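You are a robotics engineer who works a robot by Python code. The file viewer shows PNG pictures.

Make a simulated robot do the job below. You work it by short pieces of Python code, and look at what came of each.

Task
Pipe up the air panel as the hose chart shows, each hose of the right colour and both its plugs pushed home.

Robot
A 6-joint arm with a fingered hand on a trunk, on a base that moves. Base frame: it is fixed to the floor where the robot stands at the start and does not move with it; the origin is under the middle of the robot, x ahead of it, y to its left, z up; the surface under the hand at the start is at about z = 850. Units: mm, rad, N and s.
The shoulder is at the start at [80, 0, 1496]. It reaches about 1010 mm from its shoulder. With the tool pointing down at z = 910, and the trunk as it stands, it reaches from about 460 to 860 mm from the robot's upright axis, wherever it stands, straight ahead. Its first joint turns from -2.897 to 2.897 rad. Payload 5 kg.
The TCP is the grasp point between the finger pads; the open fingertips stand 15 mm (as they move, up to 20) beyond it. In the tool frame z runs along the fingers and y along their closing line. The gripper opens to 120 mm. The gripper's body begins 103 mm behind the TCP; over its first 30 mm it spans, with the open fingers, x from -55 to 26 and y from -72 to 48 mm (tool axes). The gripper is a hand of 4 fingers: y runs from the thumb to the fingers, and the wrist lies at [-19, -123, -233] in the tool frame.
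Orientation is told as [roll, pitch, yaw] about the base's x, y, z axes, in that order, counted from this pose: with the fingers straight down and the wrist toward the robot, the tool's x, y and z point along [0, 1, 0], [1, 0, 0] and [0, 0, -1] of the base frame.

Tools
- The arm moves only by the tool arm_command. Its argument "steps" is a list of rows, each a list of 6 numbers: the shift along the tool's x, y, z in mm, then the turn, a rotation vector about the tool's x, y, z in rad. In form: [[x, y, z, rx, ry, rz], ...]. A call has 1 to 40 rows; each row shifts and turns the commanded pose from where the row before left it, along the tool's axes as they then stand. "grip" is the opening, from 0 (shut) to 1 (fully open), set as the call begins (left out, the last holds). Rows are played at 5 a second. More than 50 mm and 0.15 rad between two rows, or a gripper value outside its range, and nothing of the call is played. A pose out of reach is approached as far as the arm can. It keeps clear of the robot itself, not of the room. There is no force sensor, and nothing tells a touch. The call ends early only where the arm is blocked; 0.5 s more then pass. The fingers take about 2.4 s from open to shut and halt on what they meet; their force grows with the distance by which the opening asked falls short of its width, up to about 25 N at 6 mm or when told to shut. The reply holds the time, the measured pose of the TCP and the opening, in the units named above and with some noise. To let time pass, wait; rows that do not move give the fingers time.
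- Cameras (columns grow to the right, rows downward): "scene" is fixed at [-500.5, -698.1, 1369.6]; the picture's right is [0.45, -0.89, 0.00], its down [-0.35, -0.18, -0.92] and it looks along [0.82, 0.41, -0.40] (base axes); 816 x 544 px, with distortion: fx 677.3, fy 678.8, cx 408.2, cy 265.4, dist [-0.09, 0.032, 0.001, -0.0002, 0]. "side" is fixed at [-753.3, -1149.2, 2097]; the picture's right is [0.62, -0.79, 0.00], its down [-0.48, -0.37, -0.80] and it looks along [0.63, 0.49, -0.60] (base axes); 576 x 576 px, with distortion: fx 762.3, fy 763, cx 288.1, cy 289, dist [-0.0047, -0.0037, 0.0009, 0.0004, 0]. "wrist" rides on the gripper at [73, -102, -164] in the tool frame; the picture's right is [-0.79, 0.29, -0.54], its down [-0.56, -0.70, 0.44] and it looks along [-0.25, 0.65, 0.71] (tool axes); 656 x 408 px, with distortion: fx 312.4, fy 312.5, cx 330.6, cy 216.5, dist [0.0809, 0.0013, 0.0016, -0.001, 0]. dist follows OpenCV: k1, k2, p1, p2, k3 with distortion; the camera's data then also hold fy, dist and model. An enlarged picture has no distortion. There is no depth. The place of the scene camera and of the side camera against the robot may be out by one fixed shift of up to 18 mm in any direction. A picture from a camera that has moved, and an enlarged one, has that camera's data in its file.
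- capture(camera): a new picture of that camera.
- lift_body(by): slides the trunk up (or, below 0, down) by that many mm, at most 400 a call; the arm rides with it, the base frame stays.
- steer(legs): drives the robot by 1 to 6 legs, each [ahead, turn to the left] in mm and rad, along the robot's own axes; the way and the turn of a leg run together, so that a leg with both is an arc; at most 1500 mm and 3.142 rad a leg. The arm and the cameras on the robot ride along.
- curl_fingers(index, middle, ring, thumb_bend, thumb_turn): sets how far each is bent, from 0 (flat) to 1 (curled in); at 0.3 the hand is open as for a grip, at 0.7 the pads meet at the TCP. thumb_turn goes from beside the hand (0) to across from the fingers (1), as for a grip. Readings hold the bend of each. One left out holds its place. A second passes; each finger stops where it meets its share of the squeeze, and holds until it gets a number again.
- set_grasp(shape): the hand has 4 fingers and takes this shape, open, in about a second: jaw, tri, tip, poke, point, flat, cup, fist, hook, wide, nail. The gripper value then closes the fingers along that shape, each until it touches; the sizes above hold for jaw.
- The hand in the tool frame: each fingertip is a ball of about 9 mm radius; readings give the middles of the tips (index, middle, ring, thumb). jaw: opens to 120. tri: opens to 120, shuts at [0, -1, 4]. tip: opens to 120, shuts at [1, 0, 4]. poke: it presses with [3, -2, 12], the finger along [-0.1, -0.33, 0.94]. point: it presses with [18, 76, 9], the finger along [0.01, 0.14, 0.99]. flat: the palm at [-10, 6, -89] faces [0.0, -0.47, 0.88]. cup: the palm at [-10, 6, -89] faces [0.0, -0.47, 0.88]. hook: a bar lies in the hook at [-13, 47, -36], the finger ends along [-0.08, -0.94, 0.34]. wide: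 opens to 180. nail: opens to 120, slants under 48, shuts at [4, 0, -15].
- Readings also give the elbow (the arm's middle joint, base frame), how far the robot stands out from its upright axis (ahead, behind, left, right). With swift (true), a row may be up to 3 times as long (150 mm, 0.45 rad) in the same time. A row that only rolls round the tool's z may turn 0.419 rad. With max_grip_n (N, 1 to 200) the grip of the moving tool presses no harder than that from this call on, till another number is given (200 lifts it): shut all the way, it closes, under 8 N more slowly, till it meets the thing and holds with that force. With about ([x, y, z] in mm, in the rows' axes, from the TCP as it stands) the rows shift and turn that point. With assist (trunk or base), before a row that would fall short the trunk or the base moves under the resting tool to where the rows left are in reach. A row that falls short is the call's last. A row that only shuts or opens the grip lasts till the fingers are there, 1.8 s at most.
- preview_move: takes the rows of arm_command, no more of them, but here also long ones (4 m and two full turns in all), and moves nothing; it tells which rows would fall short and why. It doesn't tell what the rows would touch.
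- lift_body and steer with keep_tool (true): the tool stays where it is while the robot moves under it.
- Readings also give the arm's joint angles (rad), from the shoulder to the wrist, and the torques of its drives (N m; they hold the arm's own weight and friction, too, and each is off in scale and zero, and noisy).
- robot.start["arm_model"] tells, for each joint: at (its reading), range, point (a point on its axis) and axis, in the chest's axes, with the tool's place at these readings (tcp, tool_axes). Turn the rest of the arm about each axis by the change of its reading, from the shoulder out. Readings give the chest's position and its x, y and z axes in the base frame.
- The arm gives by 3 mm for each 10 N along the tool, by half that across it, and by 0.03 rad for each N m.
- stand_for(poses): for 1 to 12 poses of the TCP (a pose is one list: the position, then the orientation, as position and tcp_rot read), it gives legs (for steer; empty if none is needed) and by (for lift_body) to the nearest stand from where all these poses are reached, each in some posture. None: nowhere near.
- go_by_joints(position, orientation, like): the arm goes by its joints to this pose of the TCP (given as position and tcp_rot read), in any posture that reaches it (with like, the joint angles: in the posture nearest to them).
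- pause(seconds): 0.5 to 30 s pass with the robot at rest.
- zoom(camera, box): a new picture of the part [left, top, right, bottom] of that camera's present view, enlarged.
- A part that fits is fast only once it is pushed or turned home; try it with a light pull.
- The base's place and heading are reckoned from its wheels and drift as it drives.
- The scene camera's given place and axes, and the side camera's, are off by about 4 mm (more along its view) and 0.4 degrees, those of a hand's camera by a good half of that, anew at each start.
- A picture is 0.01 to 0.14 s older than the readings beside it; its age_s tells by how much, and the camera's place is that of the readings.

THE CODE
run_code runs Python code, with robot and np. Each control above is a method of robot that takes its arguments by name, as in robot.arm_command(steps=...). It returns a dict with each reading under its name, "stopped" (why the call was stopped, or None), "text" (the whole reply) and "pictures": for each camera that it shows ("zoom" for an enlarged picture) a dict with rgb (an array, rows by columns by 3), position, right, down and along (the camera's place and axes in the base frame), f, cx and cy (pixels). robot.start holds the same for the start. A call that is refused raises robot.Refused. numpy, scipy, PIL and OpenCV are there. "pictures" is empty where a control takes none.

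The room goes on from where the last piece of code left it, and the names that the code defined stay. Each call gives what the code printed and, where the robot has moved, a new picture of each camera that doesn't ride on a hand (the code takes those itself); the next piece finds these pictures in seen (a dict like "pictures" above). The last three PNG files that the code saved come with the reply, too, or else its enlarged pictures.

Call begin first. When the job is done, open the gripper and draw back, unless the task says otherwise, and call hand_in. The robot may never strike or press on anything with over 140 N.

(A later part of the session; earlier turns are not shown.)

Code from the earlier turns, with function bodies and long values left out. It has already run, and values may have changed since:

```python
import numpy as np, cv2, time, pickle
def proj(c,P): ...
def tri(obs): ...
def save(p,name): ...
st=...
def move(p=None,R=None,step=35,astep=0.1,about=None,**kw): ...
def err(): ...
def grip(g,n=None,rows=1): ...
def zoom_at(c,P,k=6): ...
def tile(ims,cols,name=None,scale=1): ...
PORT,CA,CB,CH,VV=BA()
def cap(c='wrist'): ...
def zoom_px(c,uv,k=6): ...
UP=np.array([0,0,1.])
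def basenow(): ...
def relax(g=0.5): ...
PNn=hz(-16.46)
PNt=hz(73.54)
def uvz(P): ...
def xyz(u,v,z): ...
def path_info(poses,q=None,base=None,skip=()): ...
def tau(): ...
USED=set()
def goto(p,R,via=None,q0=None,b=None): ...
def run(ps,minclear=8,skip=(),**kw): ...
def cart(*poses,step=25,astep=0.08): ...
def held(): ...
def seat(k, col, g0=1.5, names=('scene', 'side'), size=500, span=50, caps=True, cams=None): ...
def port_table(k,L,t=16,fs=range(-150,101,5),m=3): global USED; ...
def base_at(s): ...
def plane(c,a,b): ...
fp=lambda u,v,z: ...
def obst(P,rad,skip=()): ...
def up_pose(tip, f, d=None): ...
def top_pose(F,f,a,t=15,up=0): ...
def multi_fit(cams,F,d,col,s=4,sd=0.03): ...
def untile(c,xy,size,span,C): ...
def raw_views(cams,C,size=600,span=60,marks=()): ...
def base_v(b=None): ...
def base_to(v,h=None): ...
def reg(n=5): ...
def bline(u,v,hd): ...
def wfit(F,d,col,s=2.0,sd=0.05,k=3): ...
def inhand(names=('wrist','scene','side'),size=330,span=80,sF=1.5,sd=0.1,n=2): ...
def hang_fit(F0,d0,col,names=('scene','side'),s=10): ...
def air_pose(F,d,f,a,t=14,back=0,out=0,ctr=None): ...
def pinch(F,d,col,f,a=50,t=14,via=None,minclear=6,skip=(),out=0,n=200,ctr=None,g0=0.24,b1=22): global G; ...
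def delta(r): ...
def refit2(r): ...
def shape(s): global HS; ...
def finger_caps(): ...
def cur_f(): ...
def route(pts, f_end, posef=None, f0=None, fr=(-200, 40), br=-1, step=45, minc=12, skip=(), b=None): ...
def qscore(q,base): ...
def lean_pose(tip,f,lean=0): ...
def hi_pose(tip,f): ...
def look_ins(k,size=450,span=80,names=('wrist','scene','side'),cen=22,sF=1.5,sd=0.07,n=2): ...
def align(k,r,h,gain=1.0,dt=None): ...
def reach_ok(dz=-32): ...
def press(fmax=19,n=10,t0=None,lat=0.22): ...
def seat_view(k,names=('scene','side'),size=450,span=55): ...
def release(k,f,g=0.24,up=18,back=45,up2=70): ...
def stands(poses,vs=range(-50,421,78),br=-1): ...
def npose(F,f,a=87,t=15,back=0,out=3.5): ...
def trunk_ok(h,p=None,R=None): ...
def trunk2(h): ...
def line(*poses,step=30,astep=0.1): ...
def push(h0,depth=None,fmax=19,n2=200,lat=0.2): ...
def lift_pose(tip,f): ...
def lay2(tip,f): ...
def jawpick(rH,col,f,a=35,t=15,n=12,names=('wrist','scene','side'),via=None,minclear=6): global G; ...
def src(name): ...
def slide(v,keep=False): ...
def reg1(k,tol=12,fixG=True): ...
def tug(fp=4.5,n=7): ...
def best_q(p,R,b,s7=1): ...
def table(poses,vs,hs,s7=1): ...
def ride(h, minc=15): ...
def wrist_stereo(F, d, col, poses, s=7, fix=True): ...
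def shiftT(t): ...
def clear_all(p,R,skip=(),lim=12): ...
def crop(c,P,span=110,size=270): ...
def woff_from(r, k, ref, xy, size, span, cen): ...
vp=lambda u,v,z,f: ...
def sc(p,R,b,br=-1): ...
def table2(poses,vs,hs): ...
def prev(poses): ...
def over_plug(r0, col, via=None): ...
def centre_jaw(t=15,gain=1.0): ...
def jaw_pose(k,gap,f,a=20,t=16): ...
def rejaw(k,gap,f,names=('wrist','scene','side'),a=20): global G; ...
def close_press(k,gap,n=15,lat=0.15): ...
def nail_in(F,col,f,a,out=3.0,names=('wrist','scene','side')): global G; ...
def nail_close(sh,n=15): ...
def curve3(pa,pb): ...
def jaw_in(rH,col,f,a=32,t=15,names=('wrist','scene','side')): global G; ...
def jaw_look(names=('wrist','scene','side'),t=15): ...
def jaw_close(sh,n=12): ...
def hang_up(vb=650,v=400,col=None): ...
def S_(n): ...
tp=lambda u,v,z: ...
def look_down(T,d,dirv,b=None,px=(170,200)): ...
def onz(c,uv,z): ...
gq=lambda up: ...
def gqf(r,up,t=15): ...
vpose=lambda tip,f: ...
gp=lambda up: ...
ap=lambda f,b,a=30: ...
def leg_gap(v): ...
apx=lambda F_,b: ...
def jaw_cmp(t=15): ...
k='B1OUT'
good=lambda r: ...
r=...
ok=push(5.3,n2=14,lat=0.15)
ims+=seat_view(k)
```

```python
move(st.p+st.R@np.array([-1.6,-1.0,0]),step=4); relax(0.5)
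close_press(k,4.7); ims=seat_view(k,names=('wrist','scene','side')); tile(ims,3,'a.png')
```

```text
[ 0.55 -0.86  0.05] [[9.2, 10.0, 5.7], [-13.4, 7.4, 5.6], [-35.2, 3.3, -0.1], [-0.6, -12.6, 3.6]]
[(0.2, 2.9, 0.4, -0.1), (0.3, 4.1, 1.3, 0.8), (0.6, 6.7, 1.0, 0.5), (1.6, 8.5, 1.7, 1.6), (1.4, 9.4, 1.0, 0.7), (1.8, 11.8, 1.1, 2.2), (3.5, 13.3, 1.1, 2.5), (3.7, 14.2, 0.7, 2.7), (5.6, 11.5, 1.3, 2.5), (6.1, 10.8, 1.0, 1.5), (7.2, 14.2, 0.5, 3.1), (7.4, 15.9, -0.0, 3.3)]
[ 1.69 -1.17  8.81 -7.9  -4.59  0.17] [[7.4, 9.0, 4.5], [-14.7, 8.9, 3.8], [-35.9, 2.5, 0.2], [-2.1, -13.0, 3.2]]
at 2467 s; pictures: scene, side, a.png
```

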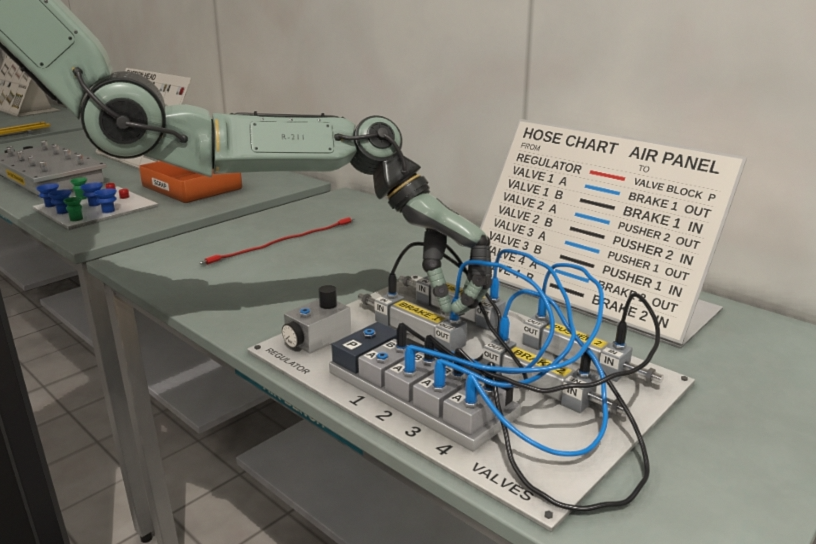

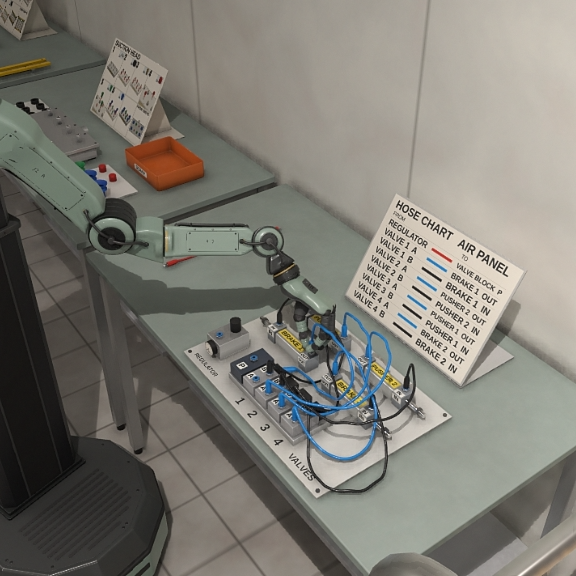

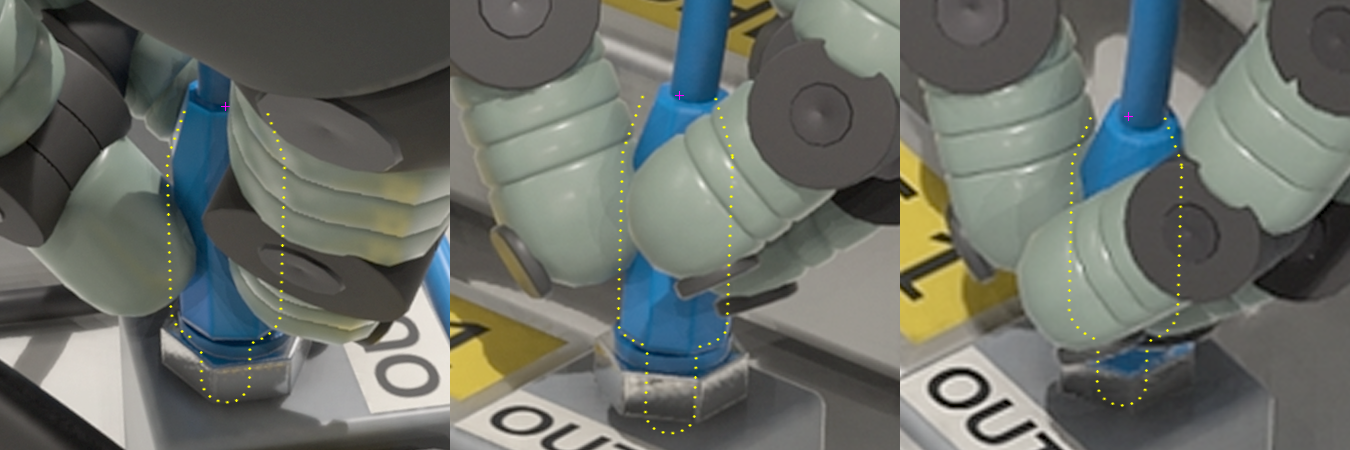

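```python
tug(); release(k,-160,up=22,back=30,up2=110); ims=seat_view(k)
z1=zoom_px('scene',(470,330),4); z2=zoom_px('side',(305,375),5); tile(ims,2,'a.png'); tile([z1,z2],2,'b.png')
```

```text
tug 1.7:2.6 1.7:4.3 1.9:0.5 2.2:-2.0 1.9:-3.5 2.2:-5.6
at 2476 s; pictures: scene, side, a.png, b.png
```

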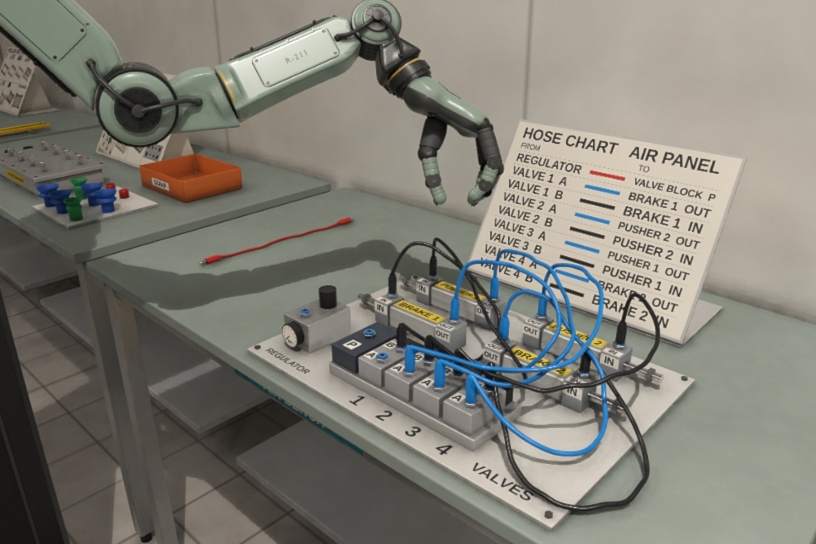

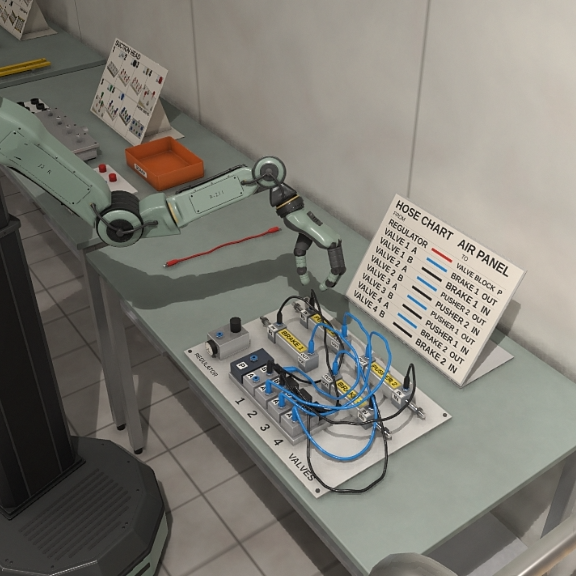

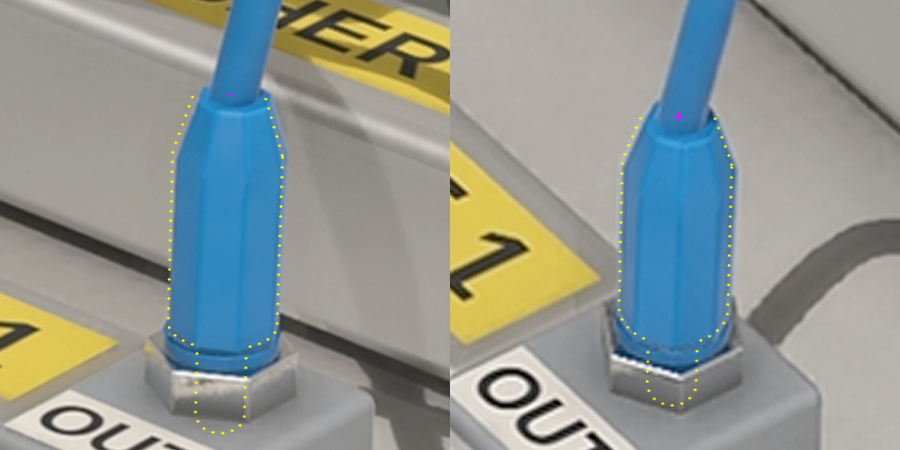

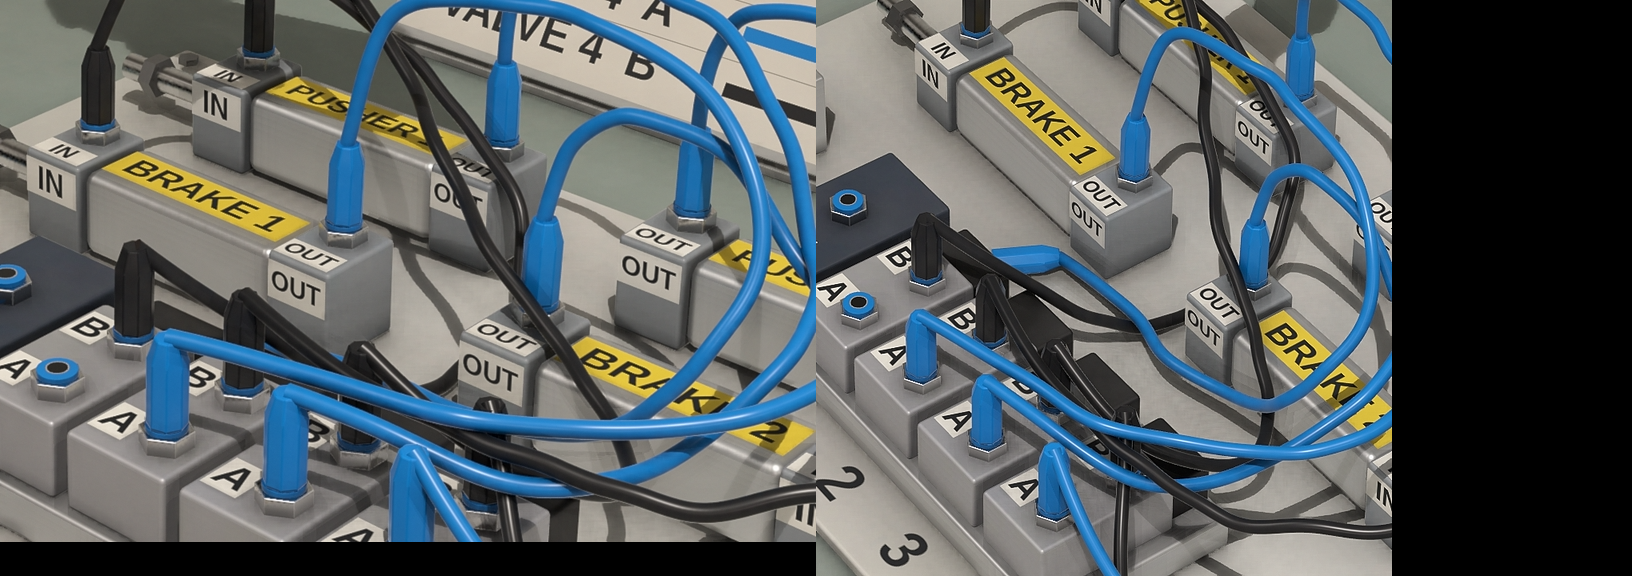

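```python
o=look_down(xyz(115,-50,900),400,-UP+0.05*PNn-0.15*PNt,px=(190,190))
print([(s,a,uvz(p).round(),c) for s,a,p,R,c in o[:8]])
s,a,p,R,c=o[0]; ps=goto(p,R); print([uvz(p_).round() for p_,R_ in ps[::3]],path_info(ps))
if min(p_[2] for p_,R_ in ps)>1060:
    run(ps,40); robot.pause(seconds=0.5)
    try: reg(5)
    except Exception as e: print(e)
    zw=zoom_px('wrist',proj(cap(),xyz(115,-50,900)),1.7); save(cv2.resize(np.asarray(zw['rgb']),None,fx=2,fy=2,interpolation=cv2.INTER_CUBIC),'a.png')
```

```text
[(0.45, 225, array([ 141., -109., 1132.]), (165.0, 'B2OUT', 0)), (0.44, 210, array([ 163.,  -96., 1131.]), (163.3, 'B2OUT', 0)), (0.42, 195, array([ 182.,  -78., 1129.]), (162.3, 'B2OUT', 0)), (0.42, 240, array([ 115., -115., 1131.]), (168.4, 'B2OUT', 0)), (0.38, 255, array([  90., -115., 1130.]), (165.6, '3B', 0)), (0.36, 180, array([ 195.,  -56., 1127.]), (163.4, 'B2OUT', 0)), (0.32, 270, array([  65., -108., 1128.]), (157.4, '3B', 0)), (0.3, 165, array([ 202.,  -31., 1123.]), (159.9, 'B1OUT', 0))]
[array([ 186.,   23., 1083.]), array([ 177.,   -2., 1087.]), array([ 167.,  -30., 1095.]), array([ 156.,  -60., 1108.]), array([ 146.,  -92., 1123.])] {'ok': True, 'n': 15, 'q': array([-0.56,  0.92,  0.  ,  0.91, -0.05, -1.53, -1.18]), 'margin': 0.48, 'jump': 0.1, 'clear': (125.1, 'B1OUT', 0, 1), 'sing': 1.44, 'score': 0.45}
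{'ok': True, 'n': 15, 'q': array([-0.56,  0.92,  0.  ,  0.91, -0.05, -1.53, -1.18]), 'jump': 0.1, 'clear': (125.1, 'B1OUT', 0, 1), 'score': 0.45}
no registration 0
at 2480 s; pictures: scene, side, a.png
```

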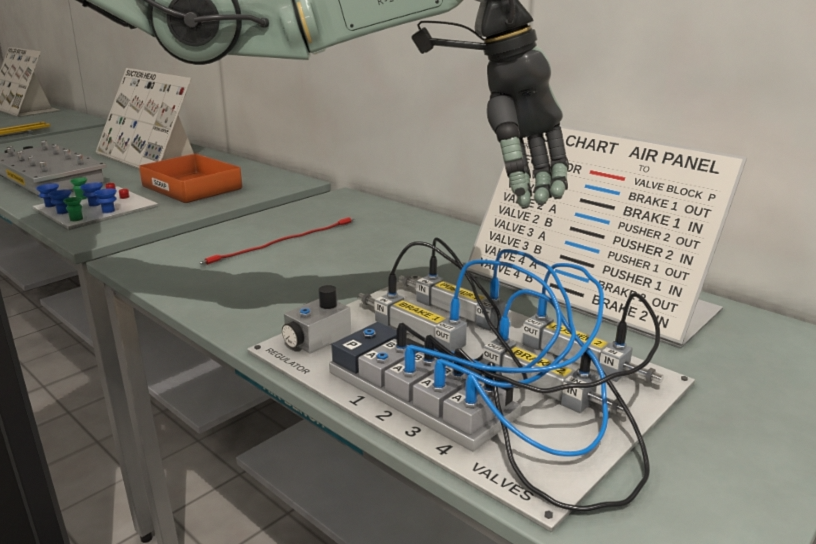

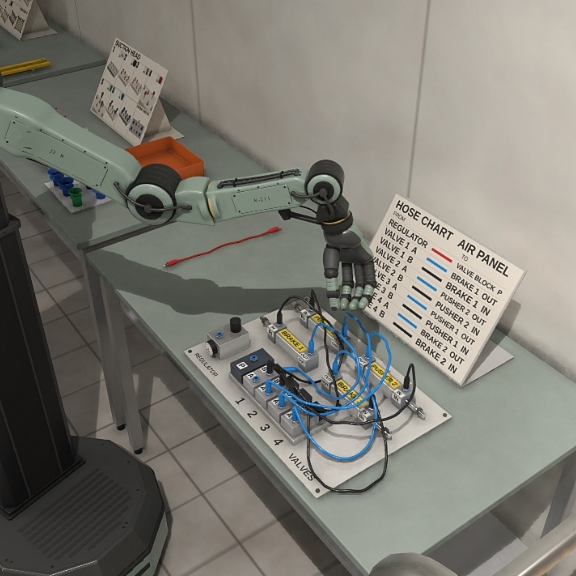

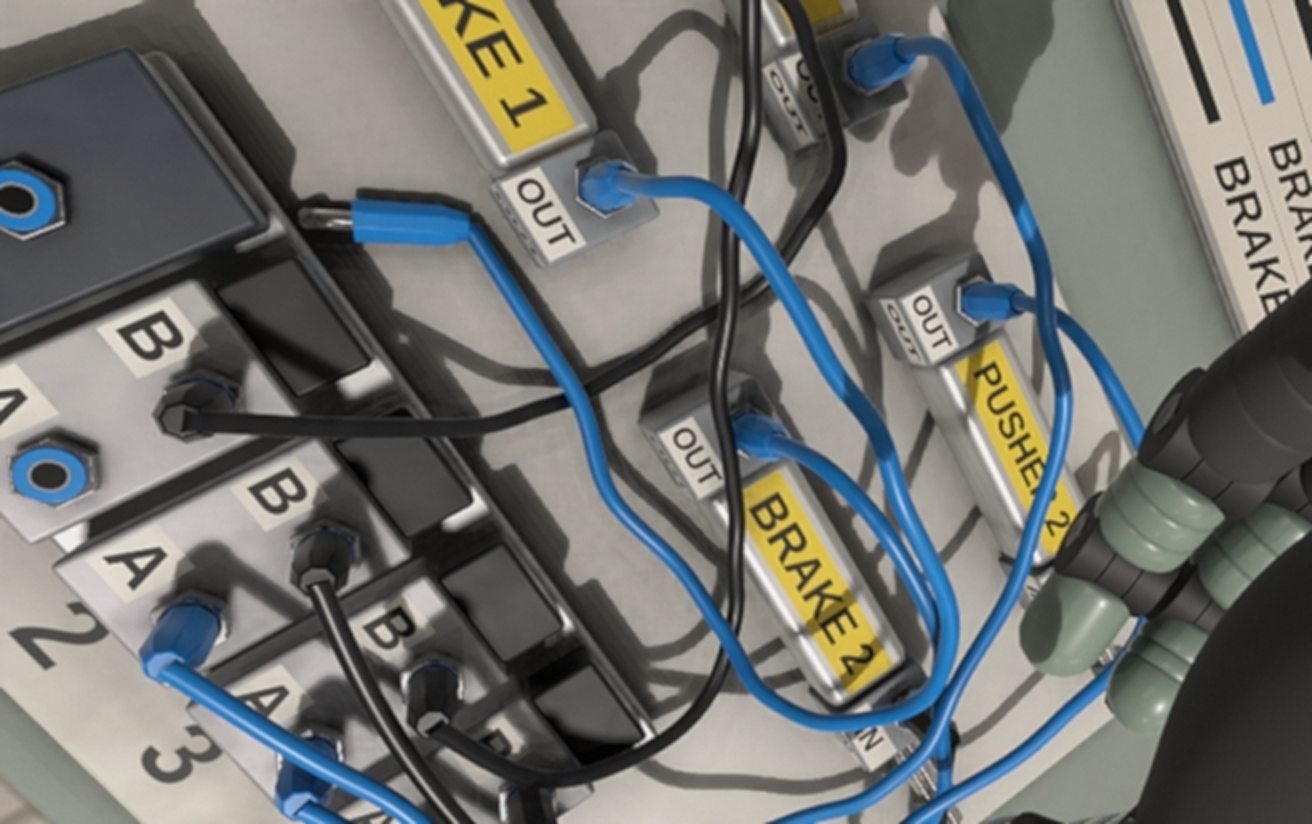

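```python
zw2=dict(zw)
# correct the wrist camera by the two free collars in this picture
offs=[]
for kk,uv in (('P',(15/2,200/2)),('1A',(52/2,474/2))):
    offs.append(PORT[kk]-onz(zw,uv,PORT[kk][2])); 
print(offs); zw2['position']=zw['position']+np.mean(offs,0)
def dens(pts,n=400):
    pts=np.array(pts,float); s=np.r_[0,np.cumsum(np.linalg.norm(np.diff(pts,axis=0),axis=1))]; t=np.linspace(0,s[-1],n)
    return np.c_[np.interp(t,s,pts[:,0]),np.interp(t,s,pts[:,1])]
Wp=np.array([(468,225),(520,305),(560,360),(587,405),(600,470),(625,515),(670,555),(720,630),(745,680),(790,712),(850,722),(910,708),(945,670),(948,610),(915,540),(890,470),(870,410),(835,365),(790,295),(745,225),(700,190),(640,183)])/2
Sp=dens([(241,258),(270,275),(300,305),(322,335),(345,360),(380,380),(420,398),(455,405),(490,392),(525,362),(545,325),(556,270),(553,215),(535,160),(505,110),(465,72),(420,45),(375,32),(345,45),(328,80),(320,115)])
HP=[]
for i,uv in enumerate(Wp):
    c_=[(tri([(zw2,uv),(z2,s_)]),j) for j,s_ in enumerate(Sp) if abs(j/400-i/21.5)<0.2]
    (P,res),j=min(c_,key=lambda x:x[0][1][0]); HP.append(P); print(i,uvz(P).round(0),res[0].round(1),j)
HP=np.array(HP)
```

```text
[array([-2.03, -1.86,  0.  ]), array([-1.08, -3.6 ,  0.  ])]
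0 [121.  11. 866.] 0.1 2
1 [120. -18. 874.] 0.0 21
2 [120. -39. 870.] 0.0 40
3 [119. -57. 867.] 0.1 56
4 [109. -76. 883.] 0.1 61
5 [107. -93. 888.] 0.1 72
6 [ 111. -113.  890.] 0.1 90
7 [ 110. -142.  905.] 0.1 109
8 [ 106. -158.  918.] 0.1 117
9 [ 112. -172.  931.] 0.0 132
10 [ 125. -181.  947.] 0.0 154
11 [ 142. -179.  969.] 0.1 183
12 [ 141. -125. 1062.] 0.0 299
13 [ 167. -152.  981.] 0.0 219
14 [ 155. -101. 1044.] 0.1 306
15 [ 161.  -85. 1034.] 0.0 313
16 [ 166.  -72. 1026.] 0.1 318
17 [ 165.  -58. 1025.] 0.0 330
18 [ 166.  -39. 1015.] 0.1 341
19 [ 168.  -20. 1004.] 0.0 352
20 [166.  -9. 992.] 0.1 362
21 [158.  -1. 965.] 0.1 385
at 2480 s; pictures: none, as the robot has not moved
```

```python
z1=zoom_px('scene',(500,300),5)
im=np.asarray(z1['rgb']).copy()
for P in HP: 
    u=proj(z1,P); cv2.circle(im,(int(u[0]),int(u[1])),3,(255,255,0),-1)
save(im,'a.png')
```

```text
at 2480 s; pictures: a.png
```

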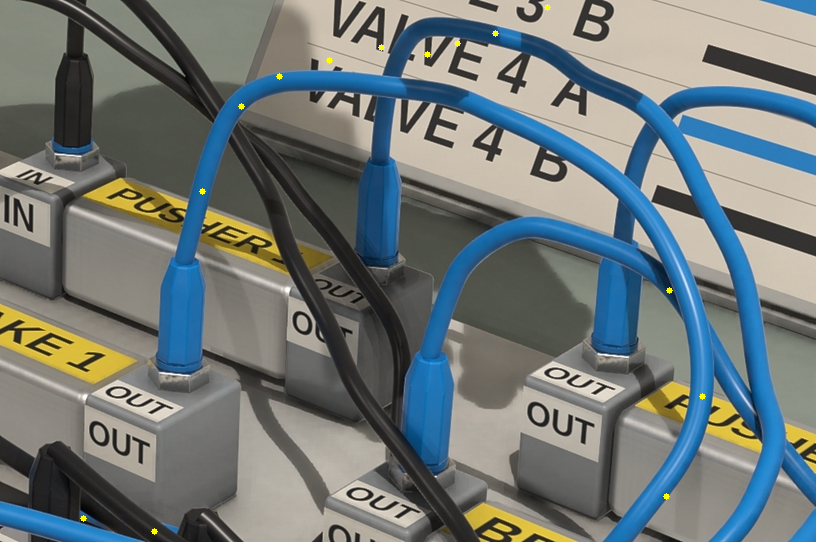

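```python
Cp=dens([(186,255),(200,190),(218,135),(245,98),(290,81),(350,80),(410,88),(465,101),(520,123),(570,150),(620,183),(660,225),(688,280),(702,340),(700,400),(685,455),(655,500),(620,535)])
HP2=[]
for i in range(10,22):
    c_=[(tri([(zw2,Wp[i]),(z1,s_)]),j) for j,s_ in enumerate(Cp) if abs((1-j/400)-(i-9.5)/12.5)<0.22]
    (P,res),j=min(c_,key=lambda x:x[0][1][0]); HP2.append(P); print(i,uvz(P).round(0),res[0].round(1),j, np.min(np.linalg.norm(Sp-proj(z2,P),axis=1)).round(1))
HP2=np.array(HP2)
```

```text
10 [ 125. -180.  949.] 0.1 373 4.9
11 [ 141. -178.  970.] 0.0 330 1.8
12 [ 155. -167.  985.] 0.0 295 0.5
13 [ 171. -161.  962.] 0.0 316 17.0
14 [ 161. -112. 1016.] 0.0 194 23.4
15 [ 165.  -91. 1016.] 0.0 169 19.1
16 [ 169.  -75. 1014.] 0.0 152 14.6
17 [ 167.  -60. 1013.] 0.0 132 14.4
18 [ 168.  -40. 1009.] 0.1 108 9.6
19 [ 169.  -21. 1002.] 0.1 86 4.2
20 [165.  -9. 993.] 0.1 67 1.6
21 [158.  -1. 967.] 0.1 29 1.2
at 2480 s; pictures: none, as the robot has not moved
```

```python
G=dict(F=np.array([-2,0,-10.]),d=np.array([np.sin(0.12),0,np.cos(0.12)]),col='blue'); grip(0.3,n=200,rows=4)
cg=lambda z:up_pose(xyz(168,-44,z),-106)
print(sc(*cg(990),basenow()),cg(990)[1].round(2))
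run(goto(*cg(1050),via=[cg(1110)]),40); relax(0.6)
z1=zoom_at('scene',xyz(168,-44,1020),5); z2=zoom_at('side',xyz(168,-44,1020),6); z3=zoom_at('wrist',xyz(168,-44,1010),2); tile([z1,z2,z3],3,'a.png',scale=0.73)
```

```text
0.64 [[ 0.27  0.96 -0.03]
 [ 0.95 -0.28 -0.12]
 [-0.12  0.   -0.99]]
{'ok': True, 'n': 11, 'q': array([-0.47,  0.64,  0.  ,  1.16,  0.43, -1.3 , -0.93]), 'jump': 0.07, 'clear': (101.0, 'B2OUT', 8, 10), 'score': 0.46}
at 2484 s; pictures: scene, side, a.png
```

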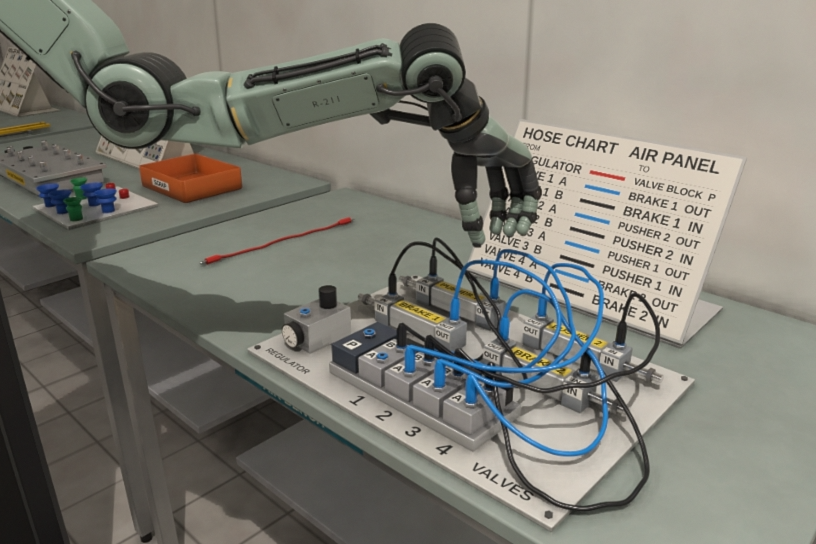

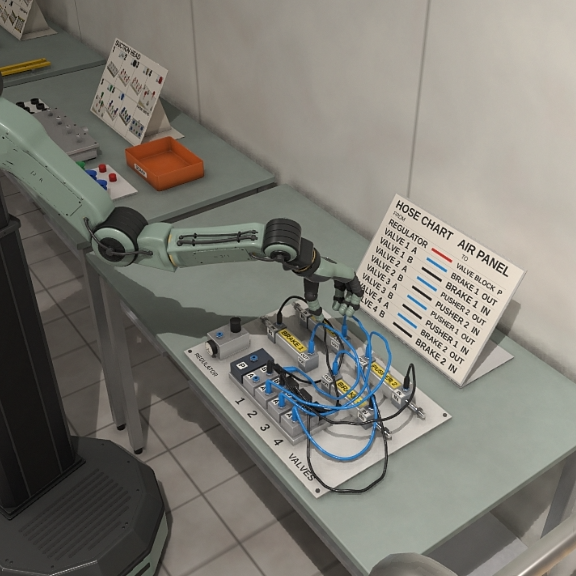

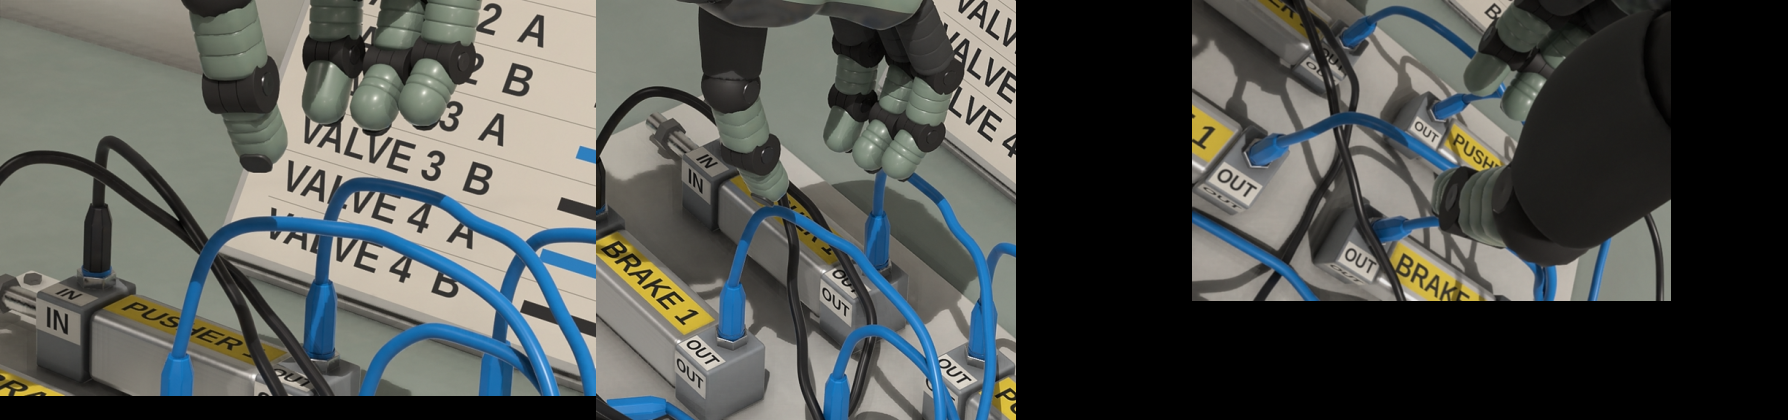

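```python
move(*cg(988),step=12); relax(0.5)
za=zoom_at('scene',xyz(168,-44,1005),6); grip(0,n=4,rows=10); print(st.r['fingertips'])
z1=zoom_at('scene',xyz(168,-44,1005),6); z2=zoom_at('side',xyz(168,-44,1005),6); z3=zoom_at('wrist',xyz(168,-44,1005),2); tile([za,z1,z2,z3],2,'a.png')
```

```text
[[8.3, 7.8, 5.0], [-13.5, 2.8, 4.6], [-36.0, 1.8, 0.8], [0.4, -5.9, 3.6]]
at 2491 s; pictures: scene, side, a.png
```

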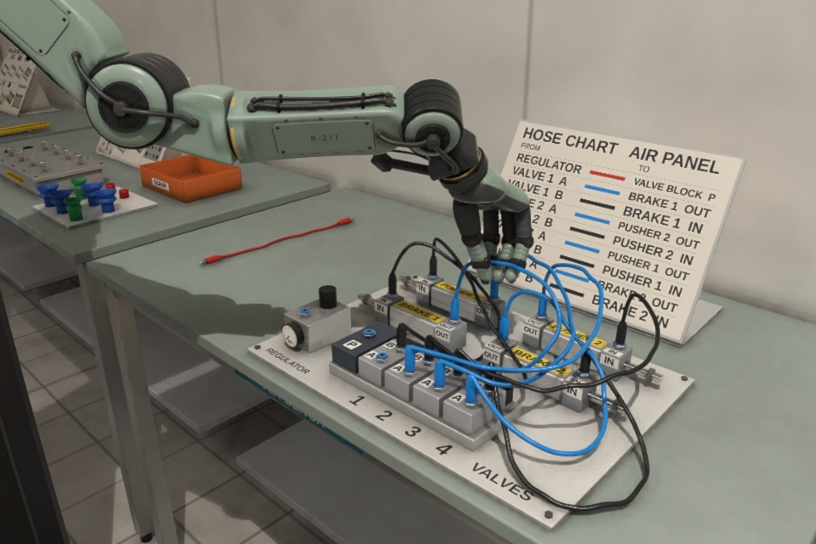

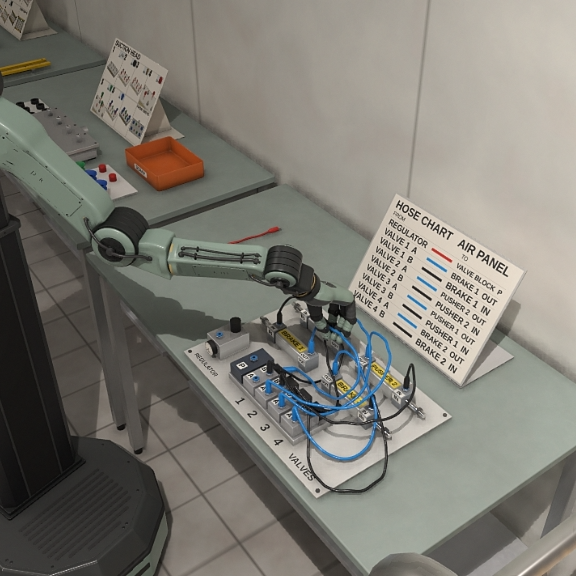

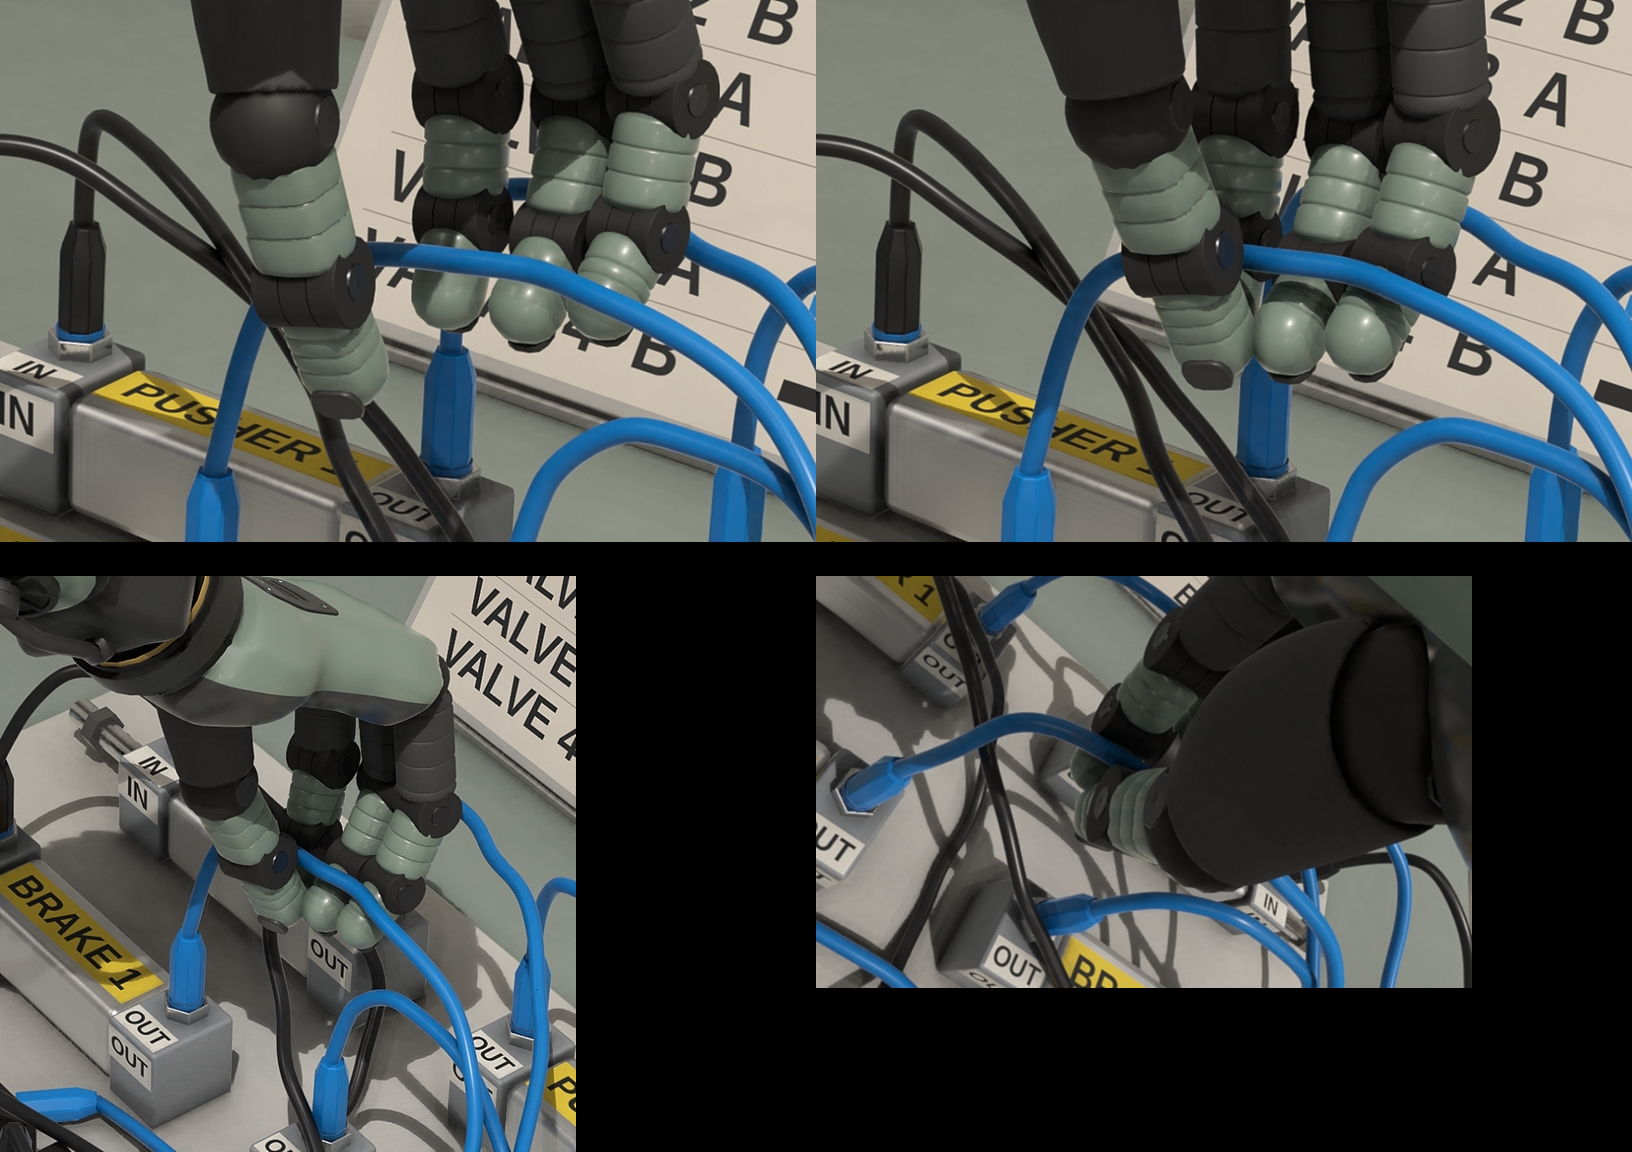

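```python
run(cart(hi_pose(xyz(160,-75,1030),-110),hi_pose(xyz(140,-95,1090),-115),step=20,astep=0.07),20); print(err())
z1=zoom_px('scene',(490,290),3); z2=zoom_px('side',(320,360),4); tile([z1,z2],2,'a.png')
```

```text
{'ok': True, 'n': 7, 'q': array([-0.44,  0.62,  0.  ,  1.3 ,  0.27, -1.29, -0.82]), 'jump': 0.07, 'clear': (52.5, 'B2OUT', 8, 0), 'score': 0.66}
[-0.2  -0.05 -0.56  1.72  2.64 -1.47]
at 2495 s; pictures: scene, side, a.png
```

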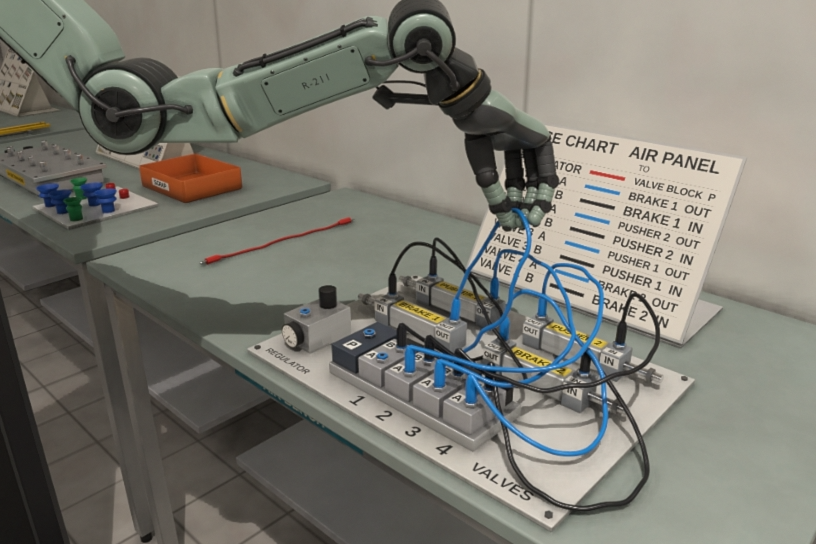

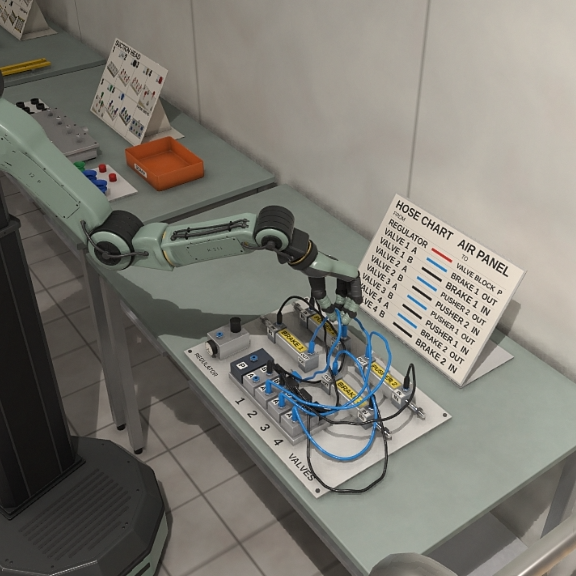

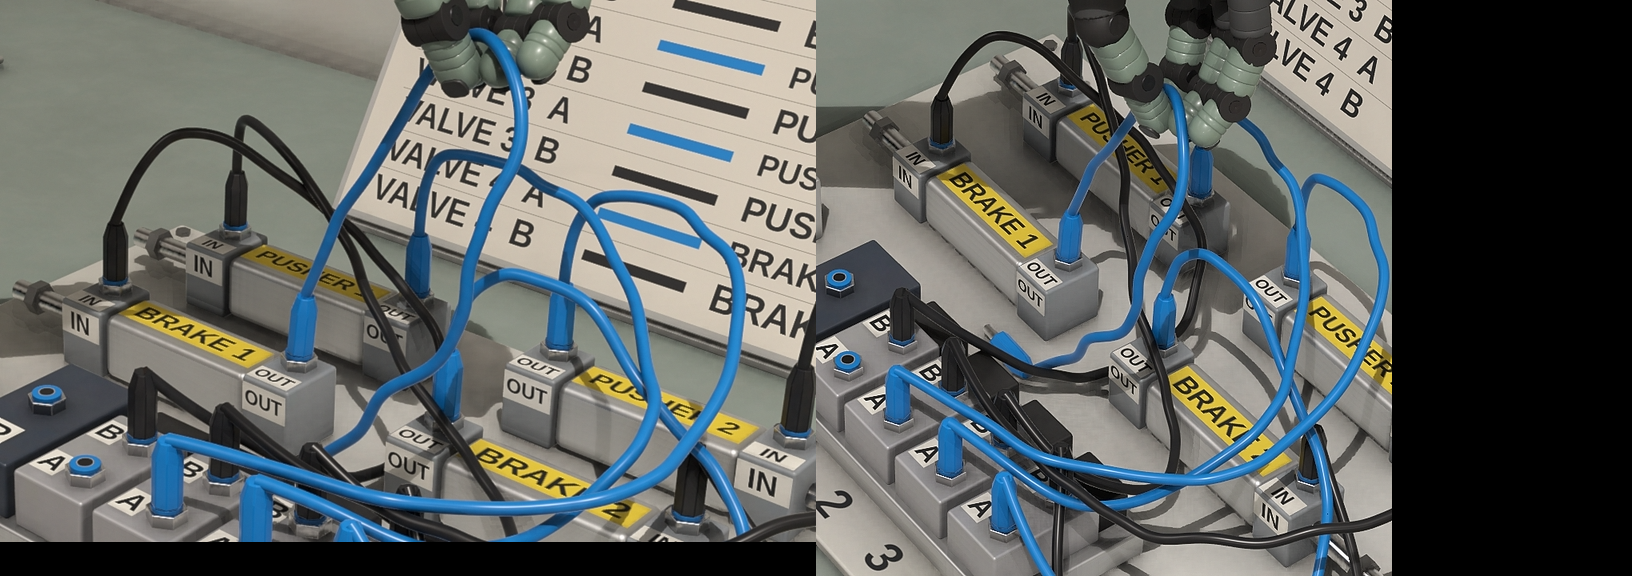

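```python
run(route([xyz(145,-60,1160),xyz(130,-30,1225)],-140,hi_pose,f0=-115),20); print(err()); robot.pause(seconds=0.7)
z1=zoom_px('scene',(470,240),2); z2=zoom_px('side',(305,320),3); tile([z1,z2],2,'a.png')
```

```text
route f [-120, -130, -130, -140, -140] min 0.25
{'ok': True, 'n': 10, 'q': array([-0.72,  0.59,  0.  ,  1.73, -0.39, -1.59, -0.37]), 'jump': 0.11, 'clear': (143.8, 'B2OUT', 0, 0), 'score': 0.39}
[ 0.19  0.14  0.1  -0.55 -0.96 -0.26]
at 2500 s; pictures: scene, side, a.png
```

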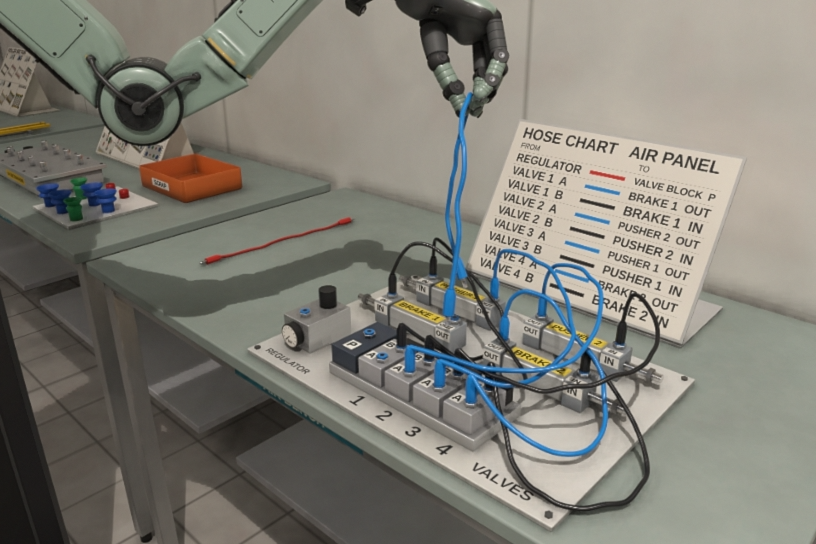

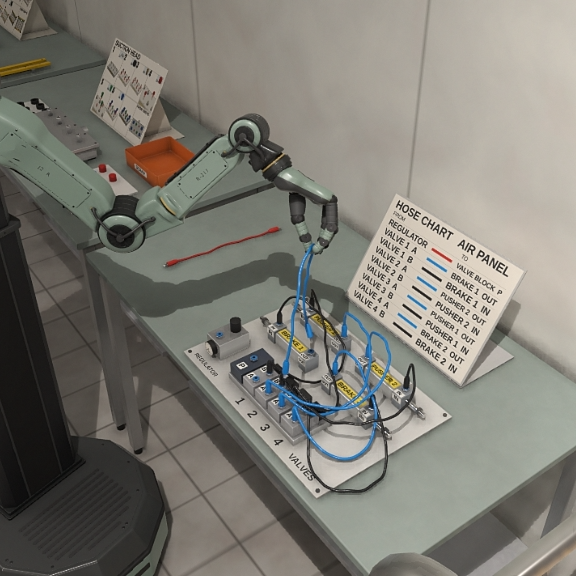

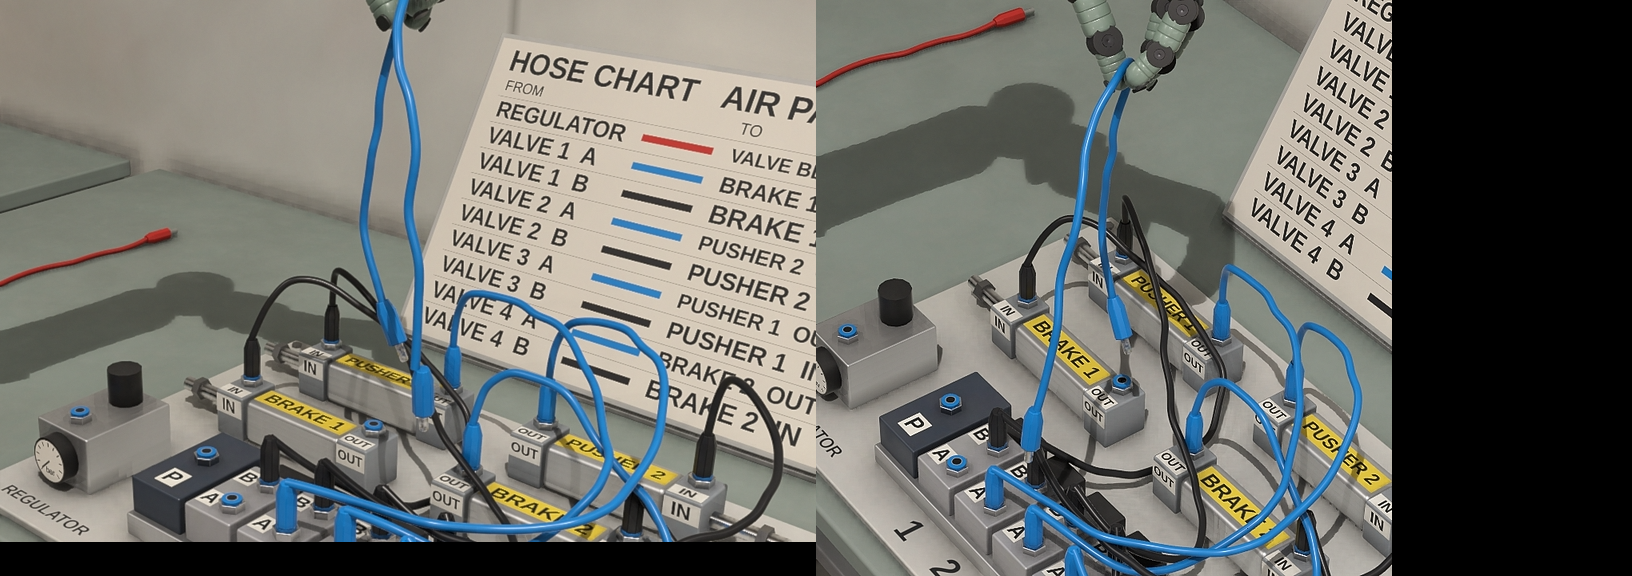

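```python
USED.discard('B1OUT'); ims=seat_view('B1OUT')[:1]+seat_view('1B')[:1]+seat_view('B1IN')[:1]+seat_view('B2OUT')[:1]; tile(ims,4,'a.png')
run(route([xyz(120,60,1290),xyz(80,250,1290),xyz(60,400,1230)],-106,hi_pose,f0=-140),20); robot.pause(seconds=1.5)
```

```text
route f [-136, -136, -126, -116, -106, -106, -106, -106, -106, -106, -106, -106, -106] min -0.02
{'ok': True, 'n': 24, 'q': array([-1.57,  0.17,  0.  ,  2.5 , -0.62, -1.97, -0.4 ]), 'jump': 0.08, 'clear': (266.9, 'table', 23, 18), 'score': -0.02}
at 2509 s; pictures: scene, side, a.png
```

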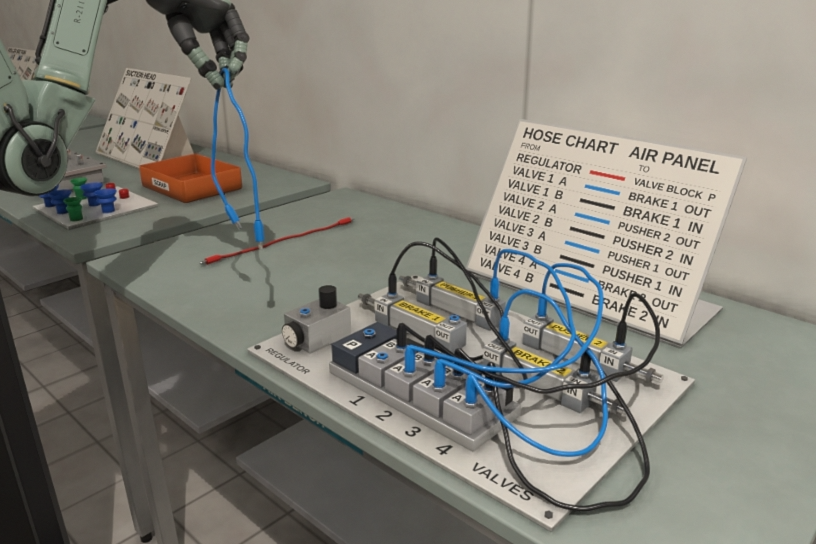

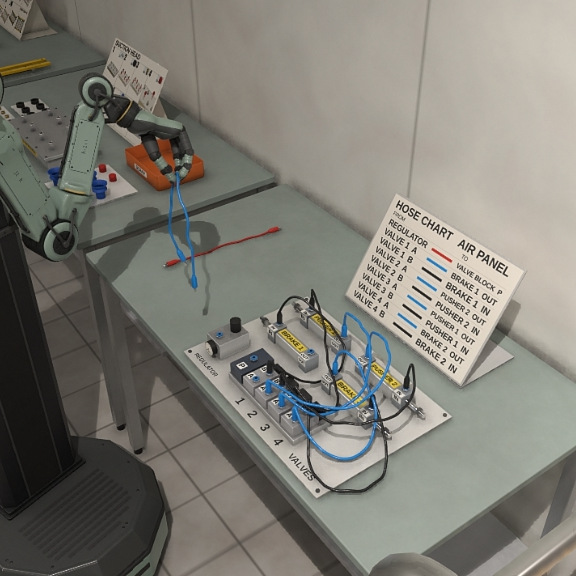

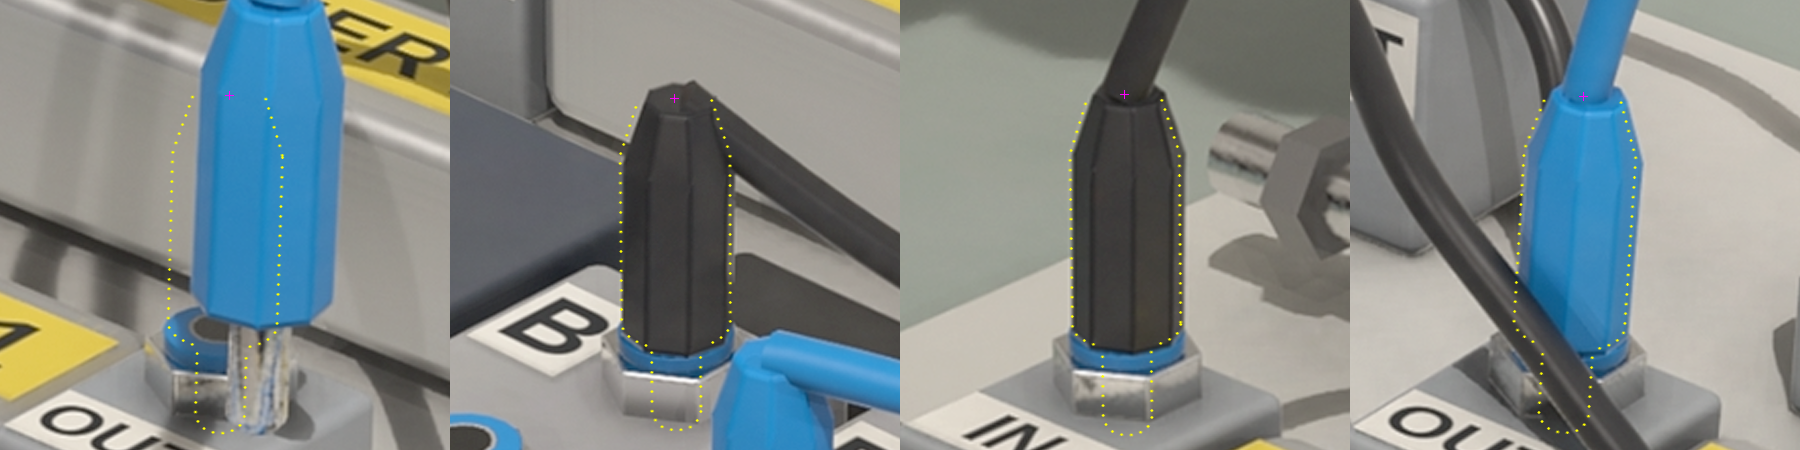

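```python
run(route([xyz(60,420,1140),xyz(150,420,1020),xyz(260,420,900)],-106,hi_pose,f0=-106),15)
grip(0.3,n=200,rows=7); move(st.p+[0,0,110],step=20)
z1=zoom_px('scene',(260,275),3); z2=zoom_px('side',(205,285),4); tile([z1,z2],2,'a.png')
```

```text
route f [-106, -106, -106, -116, -116, -116, -116, -116, -116, -116, -116, -106] min 0.06
{'ok': True, 'n': 23, 'q': array([-1.33,  0.28,  0.  ,  1.31, -0.11, -0.94, -0.02]), 'jump': 0.12, 'clear': (38.5, 'table', 0, 22), 'score': 0.03}
at 2518 s; pictures: scene, side, a.png
```

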